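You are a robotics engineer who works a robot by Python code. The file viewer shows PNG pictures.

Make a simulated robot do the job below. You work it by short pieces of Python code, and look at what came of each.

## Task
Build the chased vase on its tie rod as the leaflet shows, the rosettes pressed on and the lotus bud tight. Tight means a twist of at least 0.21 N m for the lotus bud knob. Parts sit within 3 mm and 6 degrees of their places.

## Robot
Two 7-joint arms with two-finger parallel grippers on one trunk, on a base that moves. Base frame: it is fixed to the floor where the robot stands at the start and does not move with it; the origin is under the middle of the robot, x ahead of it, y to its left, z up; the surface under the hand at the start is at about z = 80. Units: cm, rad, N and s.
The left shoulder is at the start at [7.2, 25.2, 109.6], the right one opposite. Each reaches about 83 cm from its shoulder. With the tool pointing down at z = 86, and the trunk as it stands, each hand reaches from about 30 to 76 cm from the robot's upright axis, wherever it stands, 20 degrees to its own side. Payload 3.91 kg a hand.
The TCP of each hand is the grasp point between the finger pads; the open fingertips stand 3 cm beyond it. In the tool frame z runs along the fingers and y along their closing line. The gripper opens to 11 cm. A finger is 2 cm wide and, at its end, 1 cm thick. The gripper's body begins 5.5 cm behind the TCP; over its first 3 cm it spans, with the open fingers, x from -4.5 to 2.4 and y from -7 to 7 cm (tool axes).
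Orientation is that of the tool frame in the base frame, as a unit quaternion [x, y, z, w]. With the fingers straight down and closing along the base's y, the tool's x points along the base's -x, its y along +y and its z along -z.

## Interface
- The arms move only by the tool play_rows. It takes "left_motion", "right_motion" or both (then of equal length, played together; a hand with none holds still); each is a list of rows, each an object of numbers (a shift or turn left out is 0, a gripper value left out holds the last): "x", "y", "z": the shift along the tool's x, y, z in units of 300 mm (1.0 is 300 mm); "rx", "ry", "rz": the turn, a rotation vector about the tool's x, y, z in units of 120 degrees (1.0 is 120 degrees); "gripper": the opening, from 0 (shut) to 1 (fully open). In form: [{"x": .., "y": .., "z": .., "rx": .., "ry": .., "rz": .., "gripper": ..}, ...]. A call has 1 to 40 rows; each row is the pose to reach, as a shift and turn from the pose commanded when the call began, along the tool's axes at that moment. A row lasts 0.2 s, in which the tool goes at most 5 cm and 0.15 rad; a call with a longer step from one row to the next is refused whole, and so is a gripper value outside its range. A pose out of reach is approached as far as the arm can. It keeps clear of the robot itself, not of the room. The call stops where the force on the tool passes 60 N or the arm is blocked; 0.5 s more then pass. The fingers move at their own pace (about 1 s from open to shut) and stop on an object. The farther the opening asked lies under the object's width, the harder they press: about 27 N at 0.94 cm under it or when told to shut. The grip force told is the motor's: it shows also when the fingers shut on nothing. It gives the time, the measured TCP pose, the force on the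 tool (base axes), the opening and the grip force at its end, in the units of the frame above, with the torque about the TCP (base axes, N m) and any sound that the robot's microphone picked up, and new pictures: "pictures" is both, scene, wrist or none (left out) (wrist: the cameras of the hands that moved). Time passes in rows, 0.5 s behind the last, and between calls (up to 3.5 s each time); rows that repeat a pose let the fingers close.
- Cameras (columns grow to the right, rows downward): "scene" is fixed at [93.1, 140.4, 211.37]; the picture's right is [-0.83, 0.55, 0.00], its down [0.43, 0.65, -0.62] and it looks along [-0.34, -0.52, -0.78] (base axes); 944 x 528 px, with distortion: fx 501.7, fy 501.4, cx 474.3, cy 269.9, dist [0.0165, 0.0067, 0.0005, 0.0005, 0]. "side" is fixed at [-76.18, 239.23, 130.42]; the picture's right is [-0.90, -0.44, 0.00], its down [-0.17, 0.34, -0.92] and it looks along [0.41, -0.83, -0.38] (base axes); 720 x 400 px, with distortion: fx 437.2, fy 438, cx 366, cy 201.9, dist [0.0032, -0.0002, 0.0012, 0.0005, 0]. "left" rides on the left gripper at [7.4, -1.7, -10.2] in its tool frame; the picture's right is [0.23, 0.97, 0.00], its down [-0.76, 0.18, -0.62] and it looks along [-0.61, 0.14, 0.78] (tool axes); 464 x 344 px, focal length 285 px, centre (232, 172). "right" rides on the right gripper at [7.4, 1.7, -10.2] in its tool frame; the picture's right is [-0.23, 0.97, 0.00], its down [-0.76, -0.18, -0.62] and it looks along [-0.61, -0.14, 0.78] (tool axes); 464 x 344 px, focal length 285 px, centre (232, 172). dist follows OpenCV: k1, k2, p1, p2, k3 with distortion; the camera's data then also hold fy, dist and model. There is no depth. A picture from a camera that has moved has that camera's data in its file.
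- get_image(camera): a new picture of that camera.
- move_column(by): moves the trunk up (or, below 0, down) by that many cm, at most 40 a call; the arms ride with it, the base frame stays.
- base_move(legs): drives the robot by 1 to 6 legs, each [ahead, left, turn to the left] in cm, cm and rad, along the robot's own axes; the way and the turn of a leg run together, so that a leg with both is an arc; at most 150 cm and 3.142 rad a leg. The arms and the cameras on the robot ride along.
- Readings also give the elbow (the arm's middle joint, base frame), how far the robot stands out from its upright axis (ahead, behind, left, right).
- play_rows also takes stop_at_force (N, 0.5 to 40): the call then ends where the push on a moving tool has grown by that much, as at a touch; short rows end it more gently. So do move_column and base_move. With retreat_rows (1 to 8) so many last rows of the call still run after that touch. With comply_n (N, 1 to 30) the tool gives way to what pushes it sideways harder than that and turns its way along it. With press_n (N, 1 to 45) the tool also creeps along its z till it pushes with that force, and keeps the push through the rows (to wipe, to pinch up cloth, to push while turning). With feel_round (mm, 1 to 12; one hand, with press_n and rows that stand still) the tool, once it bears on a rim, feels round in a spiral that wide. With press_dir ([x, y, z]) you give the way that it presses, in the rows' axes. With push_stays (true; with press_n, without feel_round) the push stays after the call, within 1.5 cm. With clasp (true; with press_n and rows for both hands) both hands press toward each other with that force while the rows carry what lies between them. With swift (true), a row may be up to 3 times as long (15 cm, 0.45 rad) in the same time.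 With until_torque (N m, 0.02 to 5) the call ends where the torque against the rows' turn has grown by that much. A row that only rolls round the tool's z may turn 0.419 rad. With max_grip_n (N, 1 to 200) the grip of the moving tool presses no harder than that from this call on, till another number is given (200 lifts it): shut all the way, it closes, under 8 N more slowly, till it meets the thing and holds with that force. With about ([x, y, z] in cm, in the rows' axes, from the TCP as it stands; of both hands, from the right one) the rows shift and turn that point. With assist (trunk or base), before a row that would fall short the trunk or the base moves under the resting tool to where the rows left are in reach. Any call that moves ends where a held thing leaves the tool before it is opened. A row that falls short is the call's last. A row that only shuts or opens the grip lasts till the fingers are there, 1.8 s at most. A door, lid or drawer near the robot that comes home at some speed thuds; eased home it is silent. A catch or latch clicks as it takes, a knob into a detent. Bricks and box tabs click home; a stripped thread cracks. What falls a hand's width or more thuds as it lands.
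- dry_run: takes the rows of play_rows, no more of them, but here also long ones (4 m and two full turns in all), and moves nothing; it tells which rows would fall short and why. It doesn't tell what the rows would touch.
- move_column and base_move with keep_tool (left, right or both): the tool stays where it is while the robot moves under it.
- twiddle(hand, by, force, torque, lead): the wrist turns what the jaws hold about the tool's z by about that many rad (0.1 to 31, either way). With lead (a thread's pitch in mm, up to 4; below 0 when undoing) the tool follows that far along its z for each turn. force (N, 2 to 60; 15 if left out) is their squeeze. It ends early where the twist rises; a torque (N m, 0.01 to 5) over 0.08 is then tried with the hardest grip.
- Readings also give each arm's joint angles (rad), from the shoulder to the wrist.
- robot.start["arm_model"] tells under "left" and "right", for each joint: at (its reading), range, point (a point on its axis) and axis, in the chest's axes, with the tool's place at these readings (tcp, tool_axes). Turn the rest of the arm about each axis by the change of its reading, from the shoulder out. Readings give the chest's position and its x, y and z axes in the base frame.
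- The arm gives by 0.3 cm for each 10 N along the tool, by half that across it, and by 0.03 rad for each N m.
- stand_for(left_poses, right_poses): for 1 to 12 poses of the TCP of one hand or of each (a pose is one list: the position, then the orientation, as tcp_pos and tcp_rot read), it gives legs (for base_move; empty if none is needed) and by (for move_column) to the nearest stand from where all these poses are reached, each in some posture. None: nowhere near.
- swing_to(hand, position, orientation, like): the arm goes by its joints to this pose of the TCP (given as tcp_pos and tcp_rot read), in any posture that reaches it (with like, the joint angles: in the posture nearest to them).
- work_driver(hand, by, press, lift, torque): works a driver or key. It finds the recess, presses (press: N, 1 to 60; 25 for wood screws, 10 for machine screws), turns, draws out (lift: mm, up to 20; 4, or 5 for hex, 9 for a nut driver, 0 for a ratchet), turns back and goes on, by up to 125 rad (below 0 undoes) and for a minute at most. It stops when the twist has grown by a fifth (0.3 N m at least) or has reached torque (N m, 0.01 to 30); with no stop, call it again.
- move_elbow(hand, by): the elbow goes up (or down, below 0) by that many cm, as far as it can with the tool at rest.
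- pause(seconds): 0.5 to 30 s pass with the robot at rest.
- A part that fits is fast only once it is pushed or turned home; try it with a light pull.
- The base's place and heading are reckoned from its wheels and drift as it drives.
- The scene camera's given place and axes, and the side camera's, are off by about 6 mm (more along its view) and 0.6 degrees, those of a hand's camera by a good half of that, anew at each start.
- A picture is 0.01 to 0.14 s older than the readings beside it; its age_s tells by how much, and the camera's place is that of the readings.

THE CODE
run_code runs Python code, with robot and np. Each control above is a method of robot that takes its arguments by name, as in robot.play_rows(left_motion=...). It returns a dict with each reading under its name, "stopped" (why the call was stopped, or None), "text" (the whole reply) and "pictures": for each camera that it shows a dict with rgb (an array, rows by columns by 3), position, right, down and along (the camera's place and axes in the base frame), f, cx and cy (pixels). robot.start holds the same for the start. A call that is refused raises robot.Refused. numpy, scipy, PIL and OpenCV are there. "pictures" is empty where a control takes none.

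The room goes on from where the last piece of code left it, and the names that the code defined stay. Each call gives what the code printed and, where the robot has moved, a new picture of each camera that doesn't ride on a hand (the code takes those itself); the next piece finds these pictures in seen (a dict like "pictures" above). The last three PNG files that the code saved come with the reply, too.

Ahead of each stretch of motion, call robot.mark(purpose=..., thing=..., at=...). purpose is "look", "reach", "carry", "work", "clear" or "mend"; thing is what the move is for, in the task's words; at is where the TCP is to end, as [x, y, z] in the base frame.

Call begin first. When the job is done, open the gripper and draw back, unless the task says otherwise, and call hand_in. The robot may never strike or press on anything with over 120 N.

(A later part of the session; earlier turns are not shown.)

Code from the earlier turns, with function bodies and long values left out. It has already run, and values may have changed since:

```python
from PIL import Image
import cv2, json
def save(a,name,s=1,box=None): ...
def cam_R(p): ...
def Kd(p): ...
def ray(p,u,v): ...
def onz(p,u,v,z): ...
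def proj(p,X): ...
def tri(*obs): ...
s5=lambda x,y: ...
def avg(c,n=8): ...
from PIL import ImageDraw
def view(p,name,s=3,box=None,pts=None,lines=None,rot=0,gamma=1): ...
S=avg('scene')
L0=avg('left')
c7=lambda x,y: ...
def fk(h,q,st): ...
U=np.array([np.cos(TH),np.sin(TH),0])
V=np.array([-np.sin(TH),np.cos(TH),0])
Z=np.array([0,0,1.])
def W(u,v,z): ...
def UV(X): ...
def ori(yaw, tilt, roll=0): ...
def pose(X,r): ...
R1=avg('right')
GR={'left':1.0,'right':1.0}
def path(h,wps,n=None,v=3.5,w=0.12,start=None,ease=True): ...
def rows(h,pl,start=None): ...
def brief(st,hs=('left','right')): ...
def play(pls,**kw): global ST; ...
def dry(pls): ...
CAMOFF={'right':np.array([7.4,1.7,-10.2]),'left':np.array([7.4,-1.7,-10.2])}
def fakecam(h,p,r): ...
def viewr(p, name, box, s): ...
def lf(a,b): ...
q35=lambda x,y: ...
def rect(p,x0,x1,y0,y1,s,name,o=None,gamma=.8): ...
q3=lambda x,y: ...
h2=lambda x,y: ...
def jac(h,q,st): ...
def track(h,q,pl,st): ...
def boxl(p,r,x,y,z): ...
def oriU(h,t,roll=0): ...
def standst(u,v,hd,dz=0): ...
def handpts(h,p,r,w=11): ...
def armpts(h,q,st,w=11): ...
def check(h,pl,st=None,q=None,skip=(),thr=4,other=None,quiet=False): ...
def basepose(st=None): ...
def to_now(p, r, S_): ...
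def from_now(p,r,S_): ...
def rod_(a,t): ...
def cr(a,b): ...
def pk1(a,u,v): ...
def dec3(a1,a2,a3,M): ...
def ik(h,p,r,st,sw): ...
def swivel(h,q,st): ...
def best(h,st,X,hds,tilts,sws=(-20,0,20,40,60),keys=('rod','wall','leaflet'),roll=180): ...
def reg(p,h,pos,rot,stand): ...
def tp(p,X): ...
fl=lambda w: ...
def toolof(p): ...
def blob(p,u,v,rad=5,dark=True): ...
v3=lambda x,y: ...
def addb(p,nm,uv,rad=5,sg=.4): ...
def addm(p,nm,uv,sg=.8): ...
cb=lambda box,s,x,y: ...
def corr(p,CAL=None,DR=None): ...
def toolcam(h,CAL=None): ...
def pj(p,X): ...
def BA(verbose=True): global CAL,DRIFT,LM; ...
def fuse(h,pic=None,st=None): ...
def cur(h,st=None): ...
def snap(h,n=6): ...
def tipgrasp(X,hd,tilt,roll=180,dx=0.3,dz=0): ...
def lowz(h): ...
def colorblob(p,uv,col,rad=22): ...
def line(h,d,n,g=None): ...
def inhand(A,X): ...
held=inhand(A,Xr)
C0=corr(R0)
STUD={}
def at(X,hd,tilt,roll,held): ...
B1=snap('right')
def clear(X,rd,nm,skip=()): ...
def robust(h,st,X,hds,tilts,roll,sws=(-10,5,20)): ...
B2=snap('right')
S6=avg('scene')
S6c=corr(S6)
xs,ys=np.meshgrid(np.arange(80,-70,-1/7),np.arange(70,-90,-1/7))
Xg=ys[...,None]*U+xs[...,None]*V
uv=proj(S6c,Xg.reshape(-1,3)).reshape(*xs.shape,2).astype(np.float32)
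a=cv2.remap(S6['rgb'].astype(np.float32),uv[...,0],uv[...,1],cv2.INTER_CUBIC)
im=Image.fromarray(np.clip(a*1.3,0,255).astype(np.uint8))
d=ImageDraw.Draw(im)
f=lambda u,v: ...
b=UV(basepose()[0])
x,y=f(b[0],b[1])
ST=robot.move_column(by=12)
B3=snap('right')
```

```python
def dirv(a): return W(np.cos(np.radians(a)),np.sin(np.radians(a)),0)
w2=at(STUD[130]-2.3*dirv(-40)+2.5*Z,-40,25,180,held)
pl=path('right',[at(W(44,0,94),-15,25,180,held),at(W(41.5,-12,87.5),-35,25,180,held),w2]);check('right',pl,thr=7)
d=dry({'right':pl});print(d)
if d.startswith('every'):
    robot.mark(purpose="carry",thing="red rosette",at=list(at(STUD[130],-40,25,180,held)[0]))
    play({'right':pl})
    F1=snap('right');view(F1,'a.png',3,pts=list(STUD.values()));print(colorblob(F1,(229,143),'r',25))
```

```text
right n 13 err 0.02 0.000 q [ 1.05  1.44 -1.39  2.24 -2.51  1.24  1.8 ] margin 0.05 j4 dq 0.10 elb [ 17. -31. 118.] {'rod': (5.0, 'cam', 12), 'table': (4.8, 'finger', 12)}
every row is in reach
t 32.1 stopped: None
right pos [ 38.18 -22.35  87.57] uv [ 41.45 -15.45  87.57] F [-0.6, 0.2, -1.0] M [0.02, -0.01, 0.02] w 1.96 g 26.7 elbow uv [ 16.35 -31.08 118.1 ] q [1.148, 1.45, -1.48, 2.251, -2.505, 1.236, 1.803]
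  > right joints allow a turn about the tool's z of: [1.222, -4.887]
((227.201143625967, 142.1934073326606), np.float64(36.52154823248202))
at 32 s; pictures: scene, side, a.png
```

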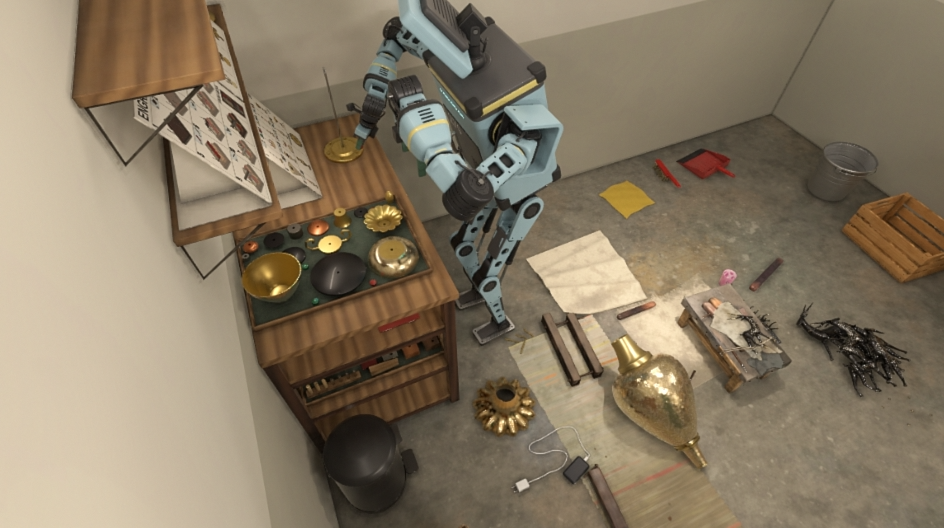

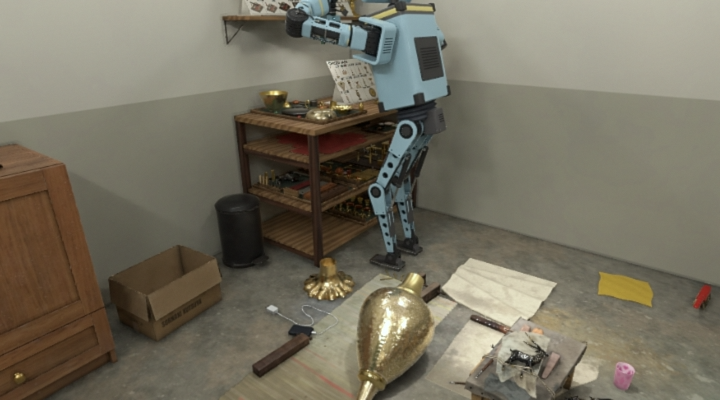

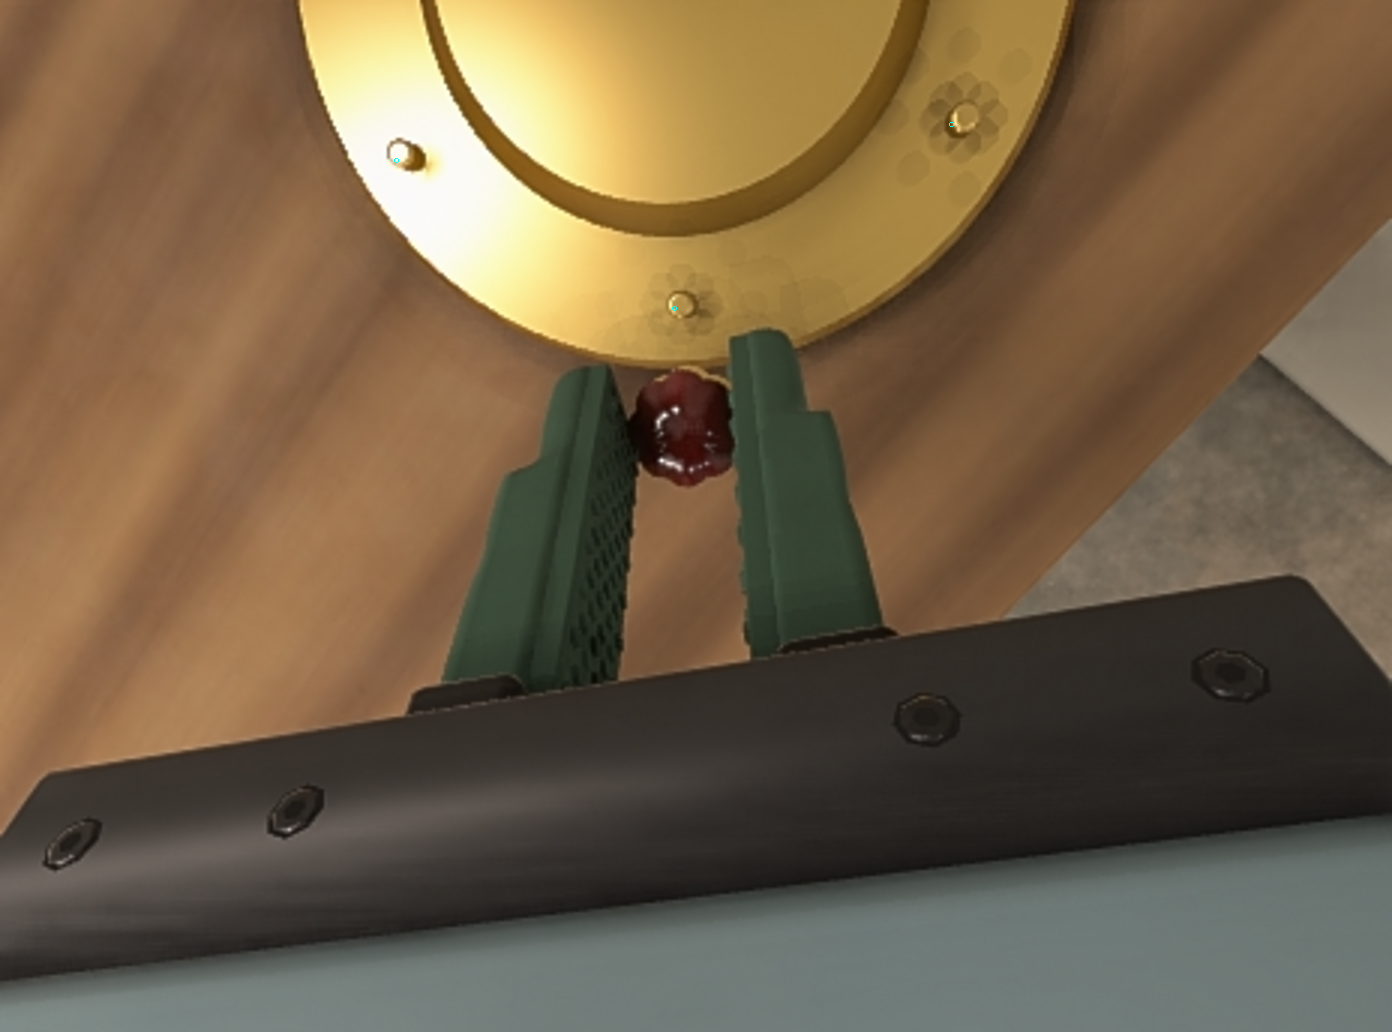

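```python
view(F1,'a.png',10,(190,75,270,170))
for a,xy,xy0 in((130,(682,304),(250,77)),(70,(401,153),(294,174)),(190,(965,116),(141,46))):
    print(a,UV(onz(F1,*v3(*xy),81.5)),UV(tri((F1,*v3(*xy)),(C0,*h2(*xy0)))[0]))
Xs=onz(F1,*v3(682,304),81.5)
def hp(h,held): p,r=cur(h);return p+r.apply(held)
p,r=cur('right');tg=Xs+.6*Z-r.apply(held)
pl=path('right',[(np.r_[tg[:2],p[2]-.8],r),(tg,r)],v=1.2)
play({'right':pl});F2=snap('right');print('rosette at',UV(hp('right',held)),UV(Xs))
print([UV(onz(F2,*pj(F2,STUD[a]),81.5)) for a in(70,190)])
view(F2,'b.png',3,pts=[onz(F1,*v3(401,153),81.5),onz(F1,*v3(965,116),81.5),Xs])
```

```text
130 [ 43.65 -17.3   81.5 ] [ 43.74 -17.26  81.15]
70 [ 50.12 -16.06  81.5 ] [ 50.27 -16.01  81.11]
190 [ 41.49 -23.51  81.5 ] [ 41.57 -23.55  81.06]
t 33.5 stopped: None
right pos [ 39.66 -23.99  85.47] uv [ 43.19 -16.81  85.47] F [0.8, -0.1, 0.1] M [-0.04, 0.0, -0.01] w 1.96 g 26.8 elbow uv [ 17.4  -30.76 117.25] q [1.127, 1.414, -1.478, 2.142, -2.51, 1.169, 1.768]
  > right joints allow a turn about the tool's z of: [1.222, -4.887]
rosette at [ 43.7  -17.18  82.21] [ 43.65 -17.3   81.5 ]
[array([ 50.11, -15.88,  81.5 ]), array([ 41.59, -23.24,  81.5 ])]
at 34 s; pictures: scene, side, a.png, b.png
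```

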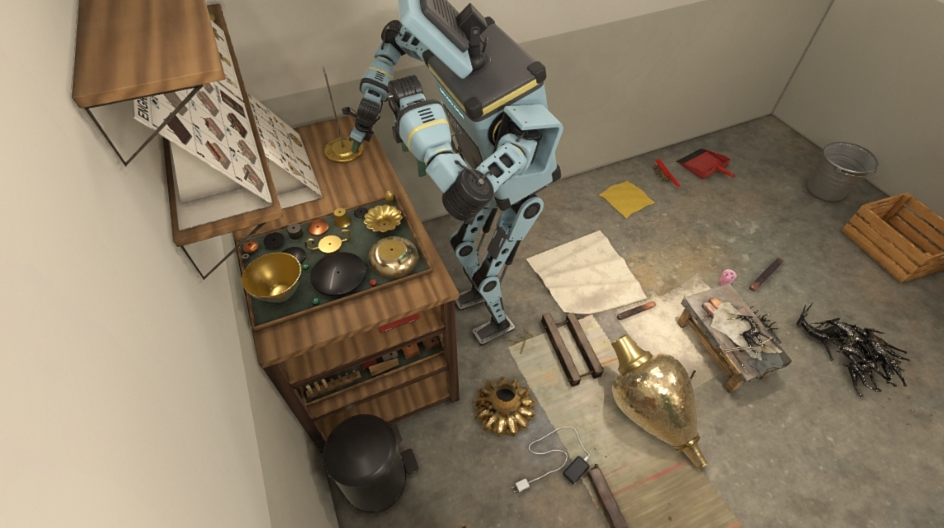

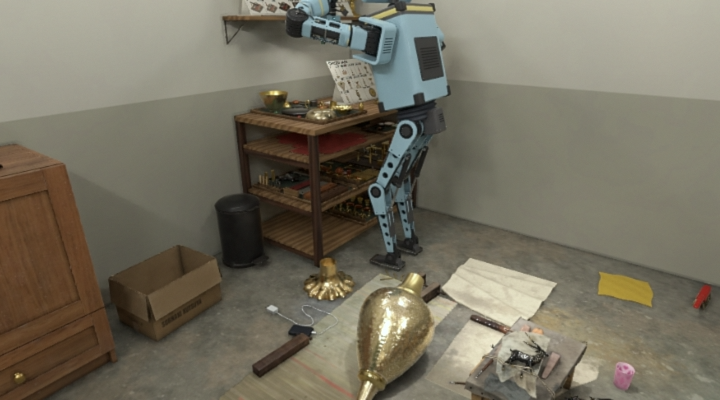

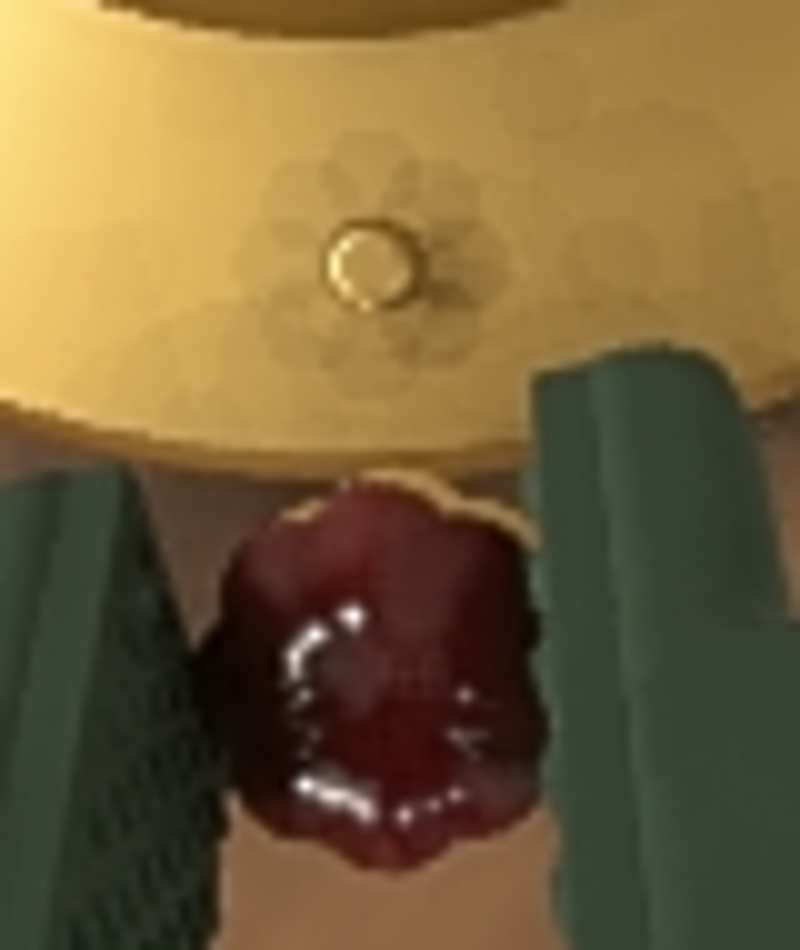

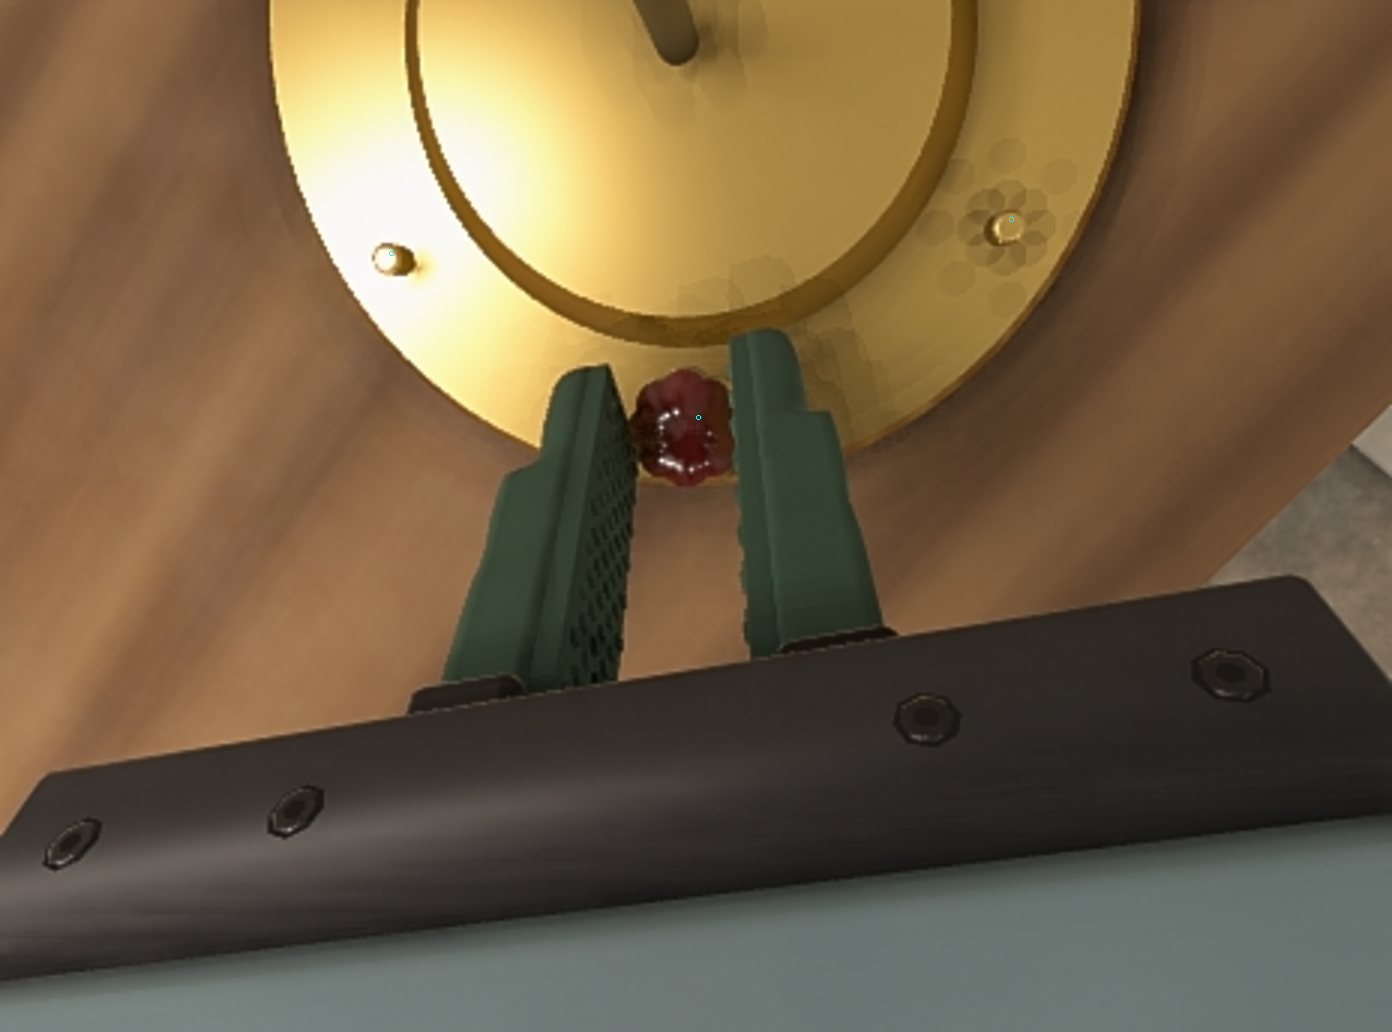

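```python
def sim2(A,B,X):
    a=np.array([complex(*x[:2]) for x in A]);b=np.array([complex(*x[:2]) for x in B]);k=((b-b.mean())*np.conj(a-a.mean())).sum()/(abs(a-a.mean())**2).sum()
    y=(complex(*X[:2])-a.mean())*k+b.mean();return np.array([y.real,y.imag,X[2]]),abs(k),np.degrees(np.angle(k))
zs=81.3
Xs2,k,an=sim2([onz(F1,*v3(401,153),zs),onz(F1,*v3(965,116),zs)],[onz(F2,*v3(390,258),zs),onz(F2,*v3(1009,227),zs)],onz(F1,*v3(682,304),zs))
d=Xs2-hp('right',held);print(UV(Xs2),k,an,UV(d))
p,r=cur('right');d[2]=0
pl=[(p+d-.2*Z,r,None)]+[(p+d-(.2+.15*i)*Z,r,None) for i in range(1,12)]
robot.mark(purpose="work",thing="red rosette onto its stud",at=list(p+d-1.4*Z))
play({'right':pl},stop_at_force=3);F3=snap('right');print('rosette at',UV(hp('right',held)))
view(F3,'a.png',3)
```

```text
[ 43.62 -17.16  81.3 ] 1.0007633798662432 -0.22063317850099343 [-0.08  0.02 -0.91]
t 35.6 stopped: stopped in row 8 (right hand): the force on the tool changed by as much as was asked; the commanded pose now lies on the row's line, as far along as the tool got
right pos [ 39.6  -23.94  84.45] uv [ 43.13 -16.78  84.45] F [-1.0, -0.9, -1.2] M [0.0, 0.0, 0.01] w 1.96 g 27.2 elbow uv [ 17.85 -30.48 116.68] q [1.108, 1.398, -1.485, 2.122, -2.532, 1.155, 1.78]
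  > right joints allow a turn about the tool's z of: [1.222, -4.887]
  > heard: snap
  > stopped in row 8 (right hand): the force on the tool changed by as much as was asked; the commanded pose now lies on the row's line, as far along as the tool got
rosette at [ 43.67 -17.23  81.16]
at 36 s; pictures: scene, side, a.png
```

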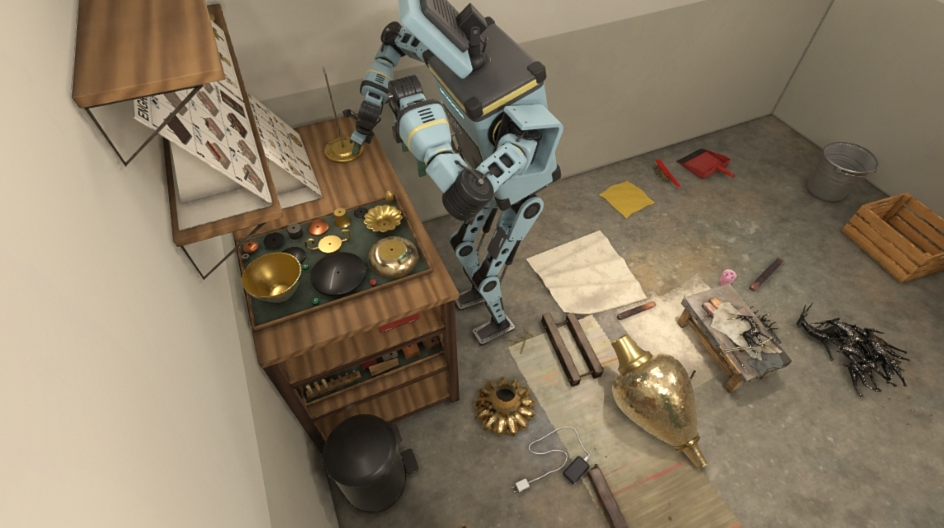

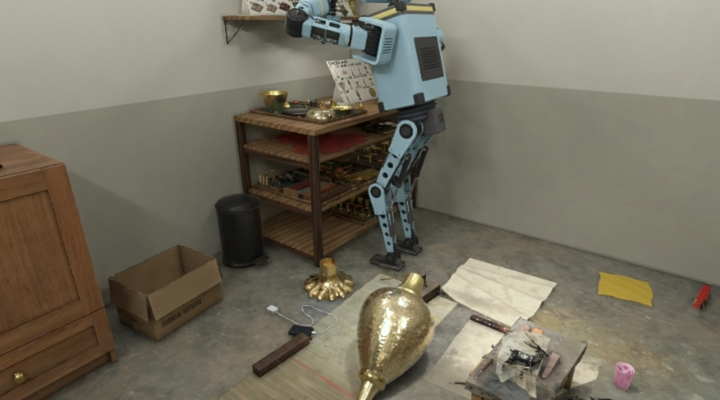

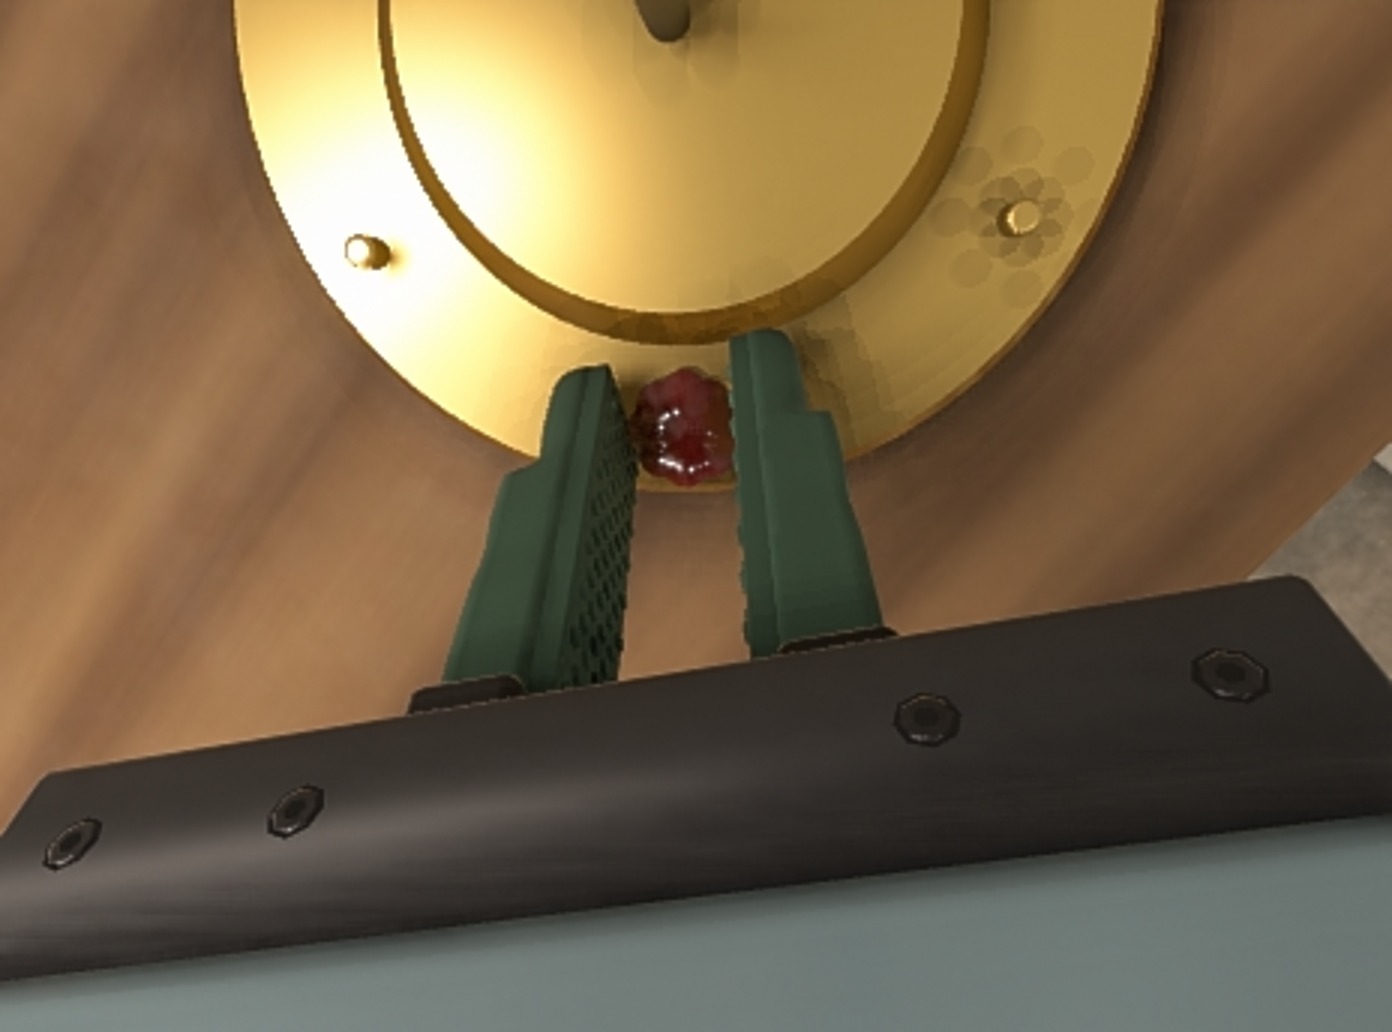

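```python
def press(h,N,n=5,**kw):
    p,r=cur(h);return play({h:[(p,r,None)]*n},press_n=N,press_dir=[float(x) for x in r.inv().apply([0,0,-1.])],**kw)
press('right',14);F4=snap('right');print('rosette at',UV(hp('right',held)),colorblob(F4,(229,143),'r',25))
```

```text
t 36.7 stopped: None
right pos [ 39.58 -23.92  84.41] uv [ 43.1  -16.76  84.41] F [-3.3, -0.2, 13.8] M [-0.16, -0.03, -0.03] w 1.96 g 27.1 elbow uv [ 18.02 -30.73 116.26] q [1.101, 1.396, -1.484, 2.121, -2.546, 1.155, 1.789]
  > right joints allow a turn about the tool's z of: [1.222, -4.887]
rosette at [ 43.63 -17.18  81.1 ] ((227.26776752468834, 142.52857374129835), np.float64(37.204973571387264))
at 37 s; pictures: scene, side
```

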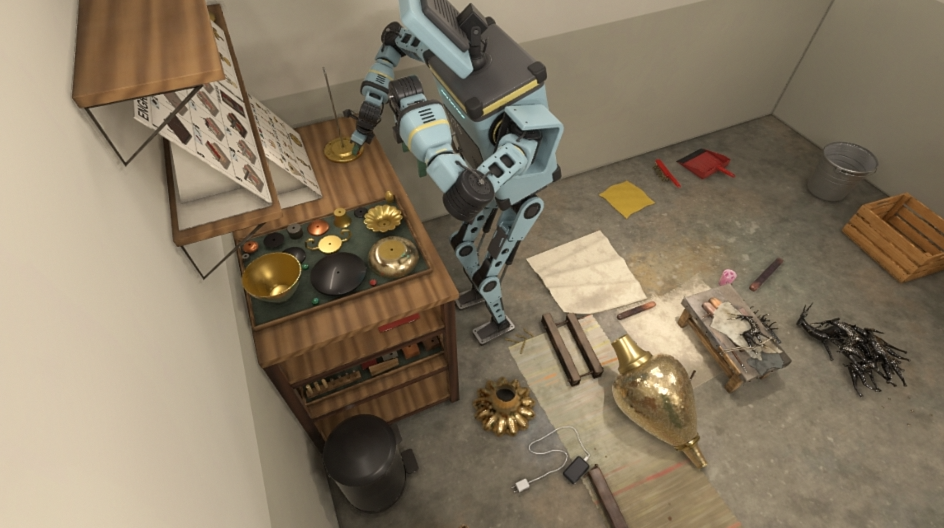

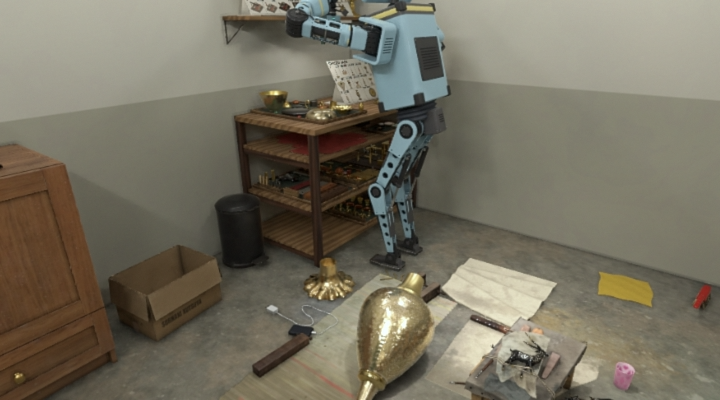

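```python
def pull(h,dz=.12):
    p,r=cur(h);return play({h:[(p+dz*.5*Z,r,None)]+[(p+dz*Z,r,None)]*4})
pull('right');F5=snap('right');print('rosette at',UV(hp('right',held)),colorblob(F5,(229,143),'r',25))
def shift(A,B,box):
    a=np.float32(A['rgb'].mean(2))[box[1]:box[3],box[0]:box[2]];b=np.float32(B['rgb'].mean(2))[box[1]:box[3],box[0]:box[2]]
    return cv2.phaseCorrelate(a,b,cv2.createHanningWindow(a.shape[::-1],cv2.CV_32F))[0]
print(shift(F4,F5,(300,40,400,110)),shift(F4,F5,(80,50,160,120)),shift(F4,F5,(380,150,460,190)))
```

```text
t 37.8 stopped: None
right pos [ 39.59 -23.92  84.41] uv [ 43.11 -16.76  84.41] F [-3.2, 0.1, 11.0] M [-0.11, 0.03, -0.04] w 1.96 g 26.9 elbow uv [ 18.02 -30.73 116.26] q [1.103, 1.396, -1.484, 2.121, -2.543, 1.155, 1.787]
  > right joints allow a turn about the tool's z of: [1.222, -4.887]
rosette at [ 43.63 -17.17  81.1 ] ((227.19877379799934, 142.6245563084866), np.float64(37.266464532835606))
(0.020153088778194217, -0.06893803522165598) (-0.06297585479050127, -0.011715147896261158) (-0.1405448880911706, -0.18136567063642417)
at 38 s; pictures: scene, side
```

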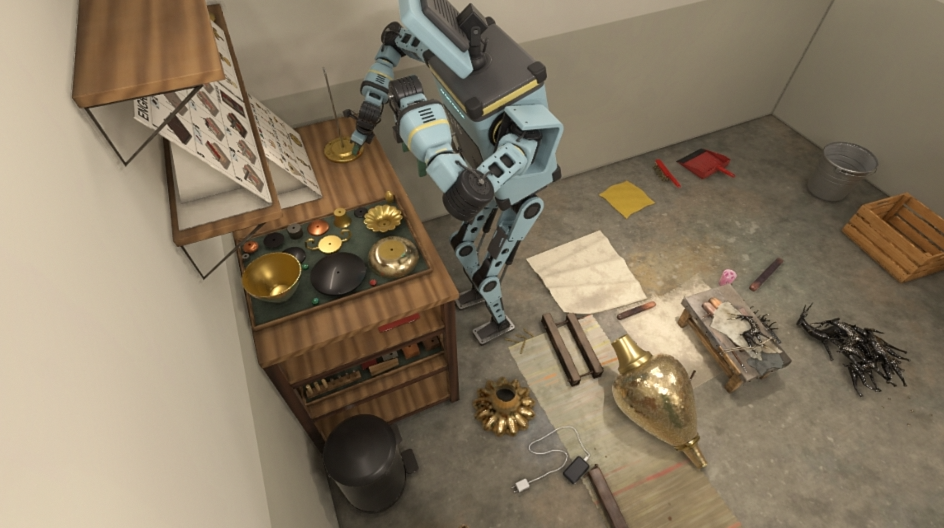

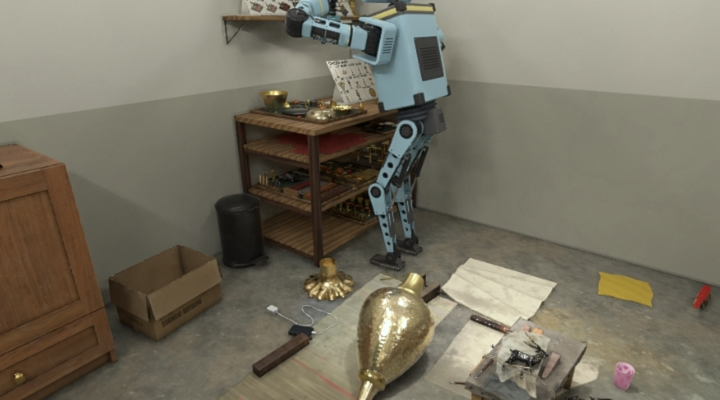

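```python
pull('right',.55);F6=snap('right');print('rosette at',UV(hp('right',held)),colorblob(F6,(229,143),'r',25))
print(shift(F4,F6,(300,40,400,110)),shift(F4,F6,(80,50,160,120)),shift(F4,F6,(380,150,460,190)))
```

```text
t 38.9 stopped: None
right pos [ 39.6  -23.94  84.42] uv [ 43.13 -16.78  84.42] F [-0.8, 1.0, -3.2] M [0.01, -0.01, -0.01] w 1.96 g 27.5 elbow uv [ 18.02 -30.73 116.26] q [1.103, 1.398, -1.48, 2.122, -2.532, 1.154, 1.78]
  > right joints allow a turn about the tool's z of: [1.222, -4.887]
rosette at [ 43.62 -17.18  81.05] ((227.18009708737864, 142.7252427184466), np.float64(37.21376438700094))
(-0.22720015058492748, 0.5216655455536952) (-0.2855159839363992, -0.08459026468430153) (-0.24279721798104958, -0.23956531894471667)
at 39 s; pictures: scene, side
```

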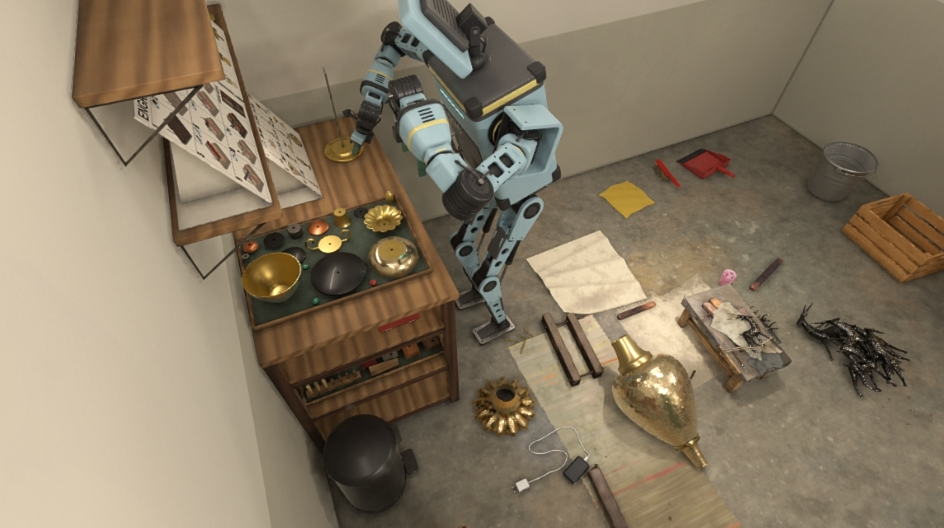

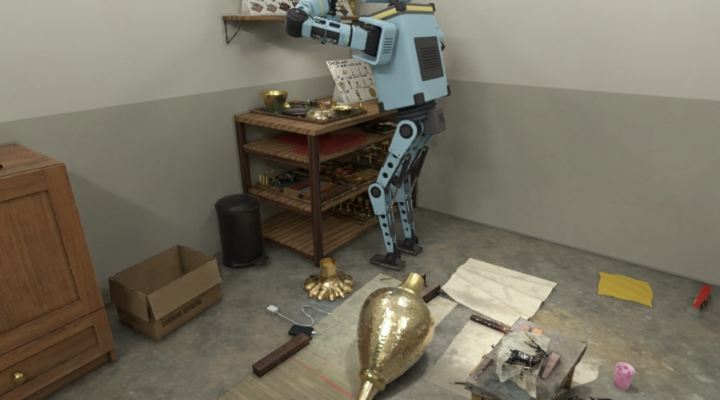

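```python
tc=toolcam('right')
def onplane(p,u,v,n,c):
    o,w=ray(p,u,v);n=np.array(n,float);return o+w*(c-o@n)/(w@n)
for xy in[(315,310),(215,350),(175,500),(105,535),(75,680),(10,860),(560,255),(680,255),(715,395),(765,405),(800,580),(865,830)]:
    print(onplane(tc,*cb((150,70),6,*xy),[1,0,0],.93))
print('r1',UV(onz(B2,*v3(698,378),81.3)),UV(onz(B3,*v3(723,351),81.3)),UV(onz(corr(R1),*q3(693,983),81.3)))
print('dish lobe',UV(tri((B2,*v3(384,254)),(B3,*v3(514,267)),(corr(R1),*q3(494,871)))[0]))
for xy in[(384,254),(493,272),(588,340),(186,488),(648,565)]:
    X=UV(onz(B2,*v3(*xy),84.6));print(X,np.hypot(X[0]-45.7,X[1]-25.85))
print('washer',UV(onz(B2,*v3(692,325),81)),UV(onz(B2,*v3(604,222),81.3)),UV(onz(B2,*v3(782,222),81.3)))
print('rim',UV(onz(B2,*v3(832,378),81.5)),UV(onz(B2,*v3(862,378),81.5)))
print('bud',UV(tri((corr(S),*c7(1112,77)),(corr(L0),*h2(288,186)))[0]))
```

```text
[ 0.93 -1.07  2.92]
[ 0.93 -1.93  2.58]
[ 0.93 -1.95  0.36]
[ 0.93 -2.45  0.08]
[ 0.93 -2.35 -1.58]
[ 0.93 -2.44 -3.17]
[0.93 1.06 2.98]
[0.93 2.04 2.53]
[0.93 2.09 0.33]
[0.93 2.41 0.08]
[ 0.93  2.36 -1.92]
[ 0.93  2.39 -4.02]
r1 [47.34 17.63 81.3 ] [47.34 17.65 81.3 ] [47.42 17.57 81.3 ]
dish lobe [52.35 24.8  84.13]
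[52.24 24.52 84.6 ] 6.674876724697144
[51.22 21.85 84.6 ] 6.816485290894255
[49.08 19.85 84.6 ] 6.881619900029138
[47.45 32.01 84.6 ] 6.4055925371525575
[42.91 19.66 84.6 ] 6.786560015545373
washer [48.86 17.52 81.  ] [52.17 19.35 81.3 ] [51.09 14.43 81.3 ]
rim [46.58 13.81 81.5 ] [46.41 12.98 81.5 ]
bud [40.08 15.16 86.02]
at 39 s; pictures: none, as the robot has not moved
```

```python
def fingerpts(w):
    L=[]
    for s in(1,-1):
        for z in np.r_[np.arange(3,.2,-.35),np.arange(0,-5.6,-.5)]:
            t=.7 if z>2.9 else 1.0 if z>.2 else 1.42
            for x in(-.95,-.5,0,.5,.95):
                for y in(0,t/2,t):L.append((x,s*(w/2+y),z))
    return np.array(L)
def bodypts():
    L=[(x,y,-5.5) for x in(-2.4,0,2.4) for y in np.arange(-7,7.1,1)]+[(-4.5,y,z) for y in(-3,-1.5,0,1.5,3) for z in(-6,-8.5,-11)]+[(x,y,-8.5) for x in(-2.4,2.4) for y in np.arange(-7,7.1,1)]
    return np.array(L)
def campts(h): return np.array([(7.8+a,CAMOFF[h][1]+b,-10.8+c) for a in(-1.4,1.4) for b in(-1.4,1.4) for c in(-1.4,1.4)])
FINE={'dish':(45.7,25.8,6.8,84.5),'wash':(51.65,16.85,2.6,81.7),'bud':(40.1,15.2,1.6,86.2),'neck':(59.05,18.1,2.9,85.4),'dome':(47.65,42.2,8.3,85.2),'bigblk':(66.3,42.2,8.6,82.3),
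 'handle':(65.8,27.8,3.9,81.4),'h1':(60.1,27.6,1.7,85.6),'h2':(71.5,28,1.7,85.6),'cudome':(67.8,18.1,3.4,82),'cyl':(75.6,18.1,2,84.2)}
def fine(h,p,r,w,skip=(),sweep=None):
    Pt=np.vstack([fingerpts(w),bodypts(),campts(h)]);X=p+r.apply(Pt)
    if sweep is not None: X=np.vstack([X+np.array(sweep)*s for s in np.arange(0,8,.5)])
    Q=np.c_[X@U,X@V,X[:,2]];out={}
    for k,(u,v,rr,zt) in FINE.items():
        if k in skip:continue
        a=np.hypot(Q[:,0]-u,Q[:,1]-v);b=Q[:,2]-zt
        if k=='dish': d=np.where((a>rr),np.hypot(a-rr,np.where(b>0,b,np.minimum(-b,3)*.7)),np.where(b>0,b,(a-np.interp(Q[:,2],[80.8,82.5,84.2],[2.4,4,6.8]))*.6))
        elif k=='bowl': d=np.where(b>0,np.hypot(np.maximum(a-rr,0),b),(a-np.interp(Q[:,2],[80.8,84,88,zt],[3,5.6,7.6,rr]))*.9)
        elif k=='dome': d=np.where(b>0,np.hypot(np.maximum(a-4.5,0),b),(a-np.interp(Q[:,2],[80.8,82,83.5,85.2],[8.4,8.2,7.2,4.5]))*.8)
        else: a=a-rr;d=np.where((a>0)&(b>0),np.hypot(a,b),np.maximum(a,b))
        out[k]=round(float(d.min()),2)
    a=np.minimum.reduce([np.abs(Q[:,1]-13.4),np.abs(Q[:,1]-52.3),np.abs(Q[:,0]-37.6),np.abs(Q[:,0]-95)])-.45;b=Q[:,2]-81.8
    out['trayrim']=round(float(np.where((a>0)&(b>0),np.hypot(a,b),np.maximum(a,b)).min()),2)
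    return out
def lowest(d,n=3): return sorted(d.items(),key=lambda x:x[1])[:n]
for tl in(20,28):
  for hd in range(-100,101,10):
    p,r=tipgrasp(W(47.35,17.63,81.0),hd,tl,dx=.2)
    a=fine('right',p,r,2.7,sweep=Z);b=fine('right',p,r,2.7,sweep=-r.apply([0,0,1]))
    if max(min(a.values()),min(b.values()))>-.3: print(tl,hd,lowest(a),lowest(b))
```

```text
20 -60 [('wash', -0.23), ('dish', -0.18), ('trayrim', 1.35)] [('dish', -0.23), ('wash', -0.23), ('trayrim', 1.35)]
28 -80 [('wash', -0.28), ('dish', 0.0), ('trayrim', 1.98)] [('wash', -0.28), ('dish', -0.26), ('trayrim', 1.98)]
28 -70 [('wash', -0.27), ('dish', -0.11), ('trayrim', 1.7)] [('dish', -0.37), ('wash', -0.27), ('trayrim', 1.7)]
28 50 [('dish', -0.63), ('wash', -0.28), ('bud', 1.05)] [('wash', -0.28), ('dish', -0.18), ('bud', 1.05)]
28 60 [('dish', -0.54), ('wash', -0.28), ('bud', 1.57)] [('wash', -0.28), ('dish', 0.01), ('bud', 1.57)]
at 39 s; pictures: none, as the robot has not moved
```

```python
res=[]
for tl in(28,33,38,43):
  for hd in range(-80,81,5):
   for dx in(.1,.3):
    p,r=tipgrasp(W(47.35,17.63,81.0),hd,tl,dx=dx)
    for nm,sw in(('vert',Z),('axis',-r.apply([0,0,1]))):
        a=fine('right',p,r,2.7,sweep=sw,skip=('dome','bigblk','handle','h1','h2','cudome','cyl'));res.append((min(a.values()),tl,hd,dx,nm,lowest(a)))
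res.sort(key=lambda x:-x[0])
for tl in(28,33,38,43):
    for x in [x for x in res if x[1]==tl][:3]:print(x)
print(robust('right',ST,STUD[250],[5,20,35,50],(28,38),180))
```

```text
(-0.2, 28, -70, 0.3, 'vert', [('wash', -0.2), ('dish', -0.17), ('trayrim', 1.79)])
(-0.21, 28, 50, 0.3, 'axis', [('wash', -0.21), ('dish', -0.13), ('bud', 1.05)])
(-0.22, 28, 45, 0.3, 'axis', [('dish', -0.22), ('wash', -0.11), ('bud', 1.05)])
(-0.11, 33, 45, 0.3, 'axis', [('dish', -0.11), ('wash', -0.08), ('bud', 0.39)])
(-0.18, 33, 50, 0.3, 'axis', [('wash', -0.18), ('dish', -0.01), ('bud', 0.51)])
(-0.2, 33, 40, 0.3, 'axis', [('dish', -0.2), ('wash', 0.05), ('bud', 0.39)])
(-0.04, 38, 45, 0.3, 'axis', [('wash', -0.04), ('dish', 0.01), ('bud', 0.24)])
(-0.09, 38, 40, 0.3, 'axis', [('dish', -0.09), ('bud', -0.06), ('wash', 0.09)])
(-0.14, 38, 45, 0.1, 'axis', [('wash', -0.14), ('dish', -0.08), ('bud', 0.05)])
(0.0, 43, 45, 0.3, 'axis', [('wash', 0.0), ('bud', -0.0), ('dish', 0.16)])
(-0.05, 43, 40, 0.3, 'axis', [('dish', -0.05), ('bud', -0.0), ('wash', 0.13)])
(-0.08, 43, 45, 0.1, 'axis', [('wash', -0.08), ('dish', -0.0), ('bud', -0.0)])
[(6.3, 4.1, 5, 38, np.float64(1.8)), (6.2, 3.7, 5, 28, np.float64(1.8))]
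at 39 s; pictures: none, as the robot has not moved
```

```python
def op(w): return w/11.0
p,r=cur('right')
robot.mark(purpose="clear",thing="red rosette",at=list(p+4*Z))
pg,rg_=tipgrasp(W(47.35,17.63,81.0),45,32,dx=.35);az=rg_.apply([0,0,1])
pre=pg-5.5*az
pl=[(p-.1*Z,r,op(3.0))]*2
GR['right']=op(3.0)
pl+=path('right',[(p+2.5*Z-.6*dirv(-40),r),(W(42,-8,92),oriU(-20,27,180),op(3)),(W(42.5,6,93),oriU(20,30,180),op(2.7)),(pre,rg_,op(2.7))],start=(p,r))
check('right',pl,thr=6);d=dry({'right':pl});print(d)
if d.startswith('every'):
    play({'right':pl[:6]});A=snap('right');view(A,'b.png',3)
    robot.mark(purpose="reach",thing="red rosette",at=list(pg))
    play({'right':pl[6:]})
    A=snap('right');view(A,'a.png',3,pts=[W(47.35,17.63,81.3),LM['wash']])
```

```text
right n 18 err 0.02 0.000 q [ 1.28  0.9  -1.56  2.24 -2.49  1.02  0.76] margin 0.03 j4 dq 0.10 elb [ 30. -22. 110.] {'rod': (2.7, 'cam', 0), 'table': (1.7, 'finger', 0), 'dish': (3.7, 'finger', 17), 'bud': (2.2, 'finger', 17)}
every row is in reach
t 41.2 stopped: None
right pos [ 39.78 -17.22  91.58] uv [ 42.15 -10.12  91.58] F [-0.6, 0.1, 0.3] M [-0.03, -0.01, 0.01] w 2.95 g 0.0 elbow uv [ 17.41 -30.84 117.89] q [1.166, 1.424, -1.393, 2.386, -2.494, 1.302, 1.627]
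  > right joints allow a turn about the tool's z of: [1.396, -4.712]
t 44.1 stopped: None
right pos [46.52  6.81 88.66] uv [44.66 14.71 88.66] F [0.2, 0.3, 0.7] M [0.01, 0.01, 0.03] w 2.76 g 0.0 elbow uv [ 30.26 -21.84 109.94] q [1.278, 0.901, -1.56, 2.234, -2.489, 1.012, 0.756]
  > right joints allow a turn about the tool's z of: [3.491, -4.538]
at 44 s; pictures: scene, side, b.png, a.png
```

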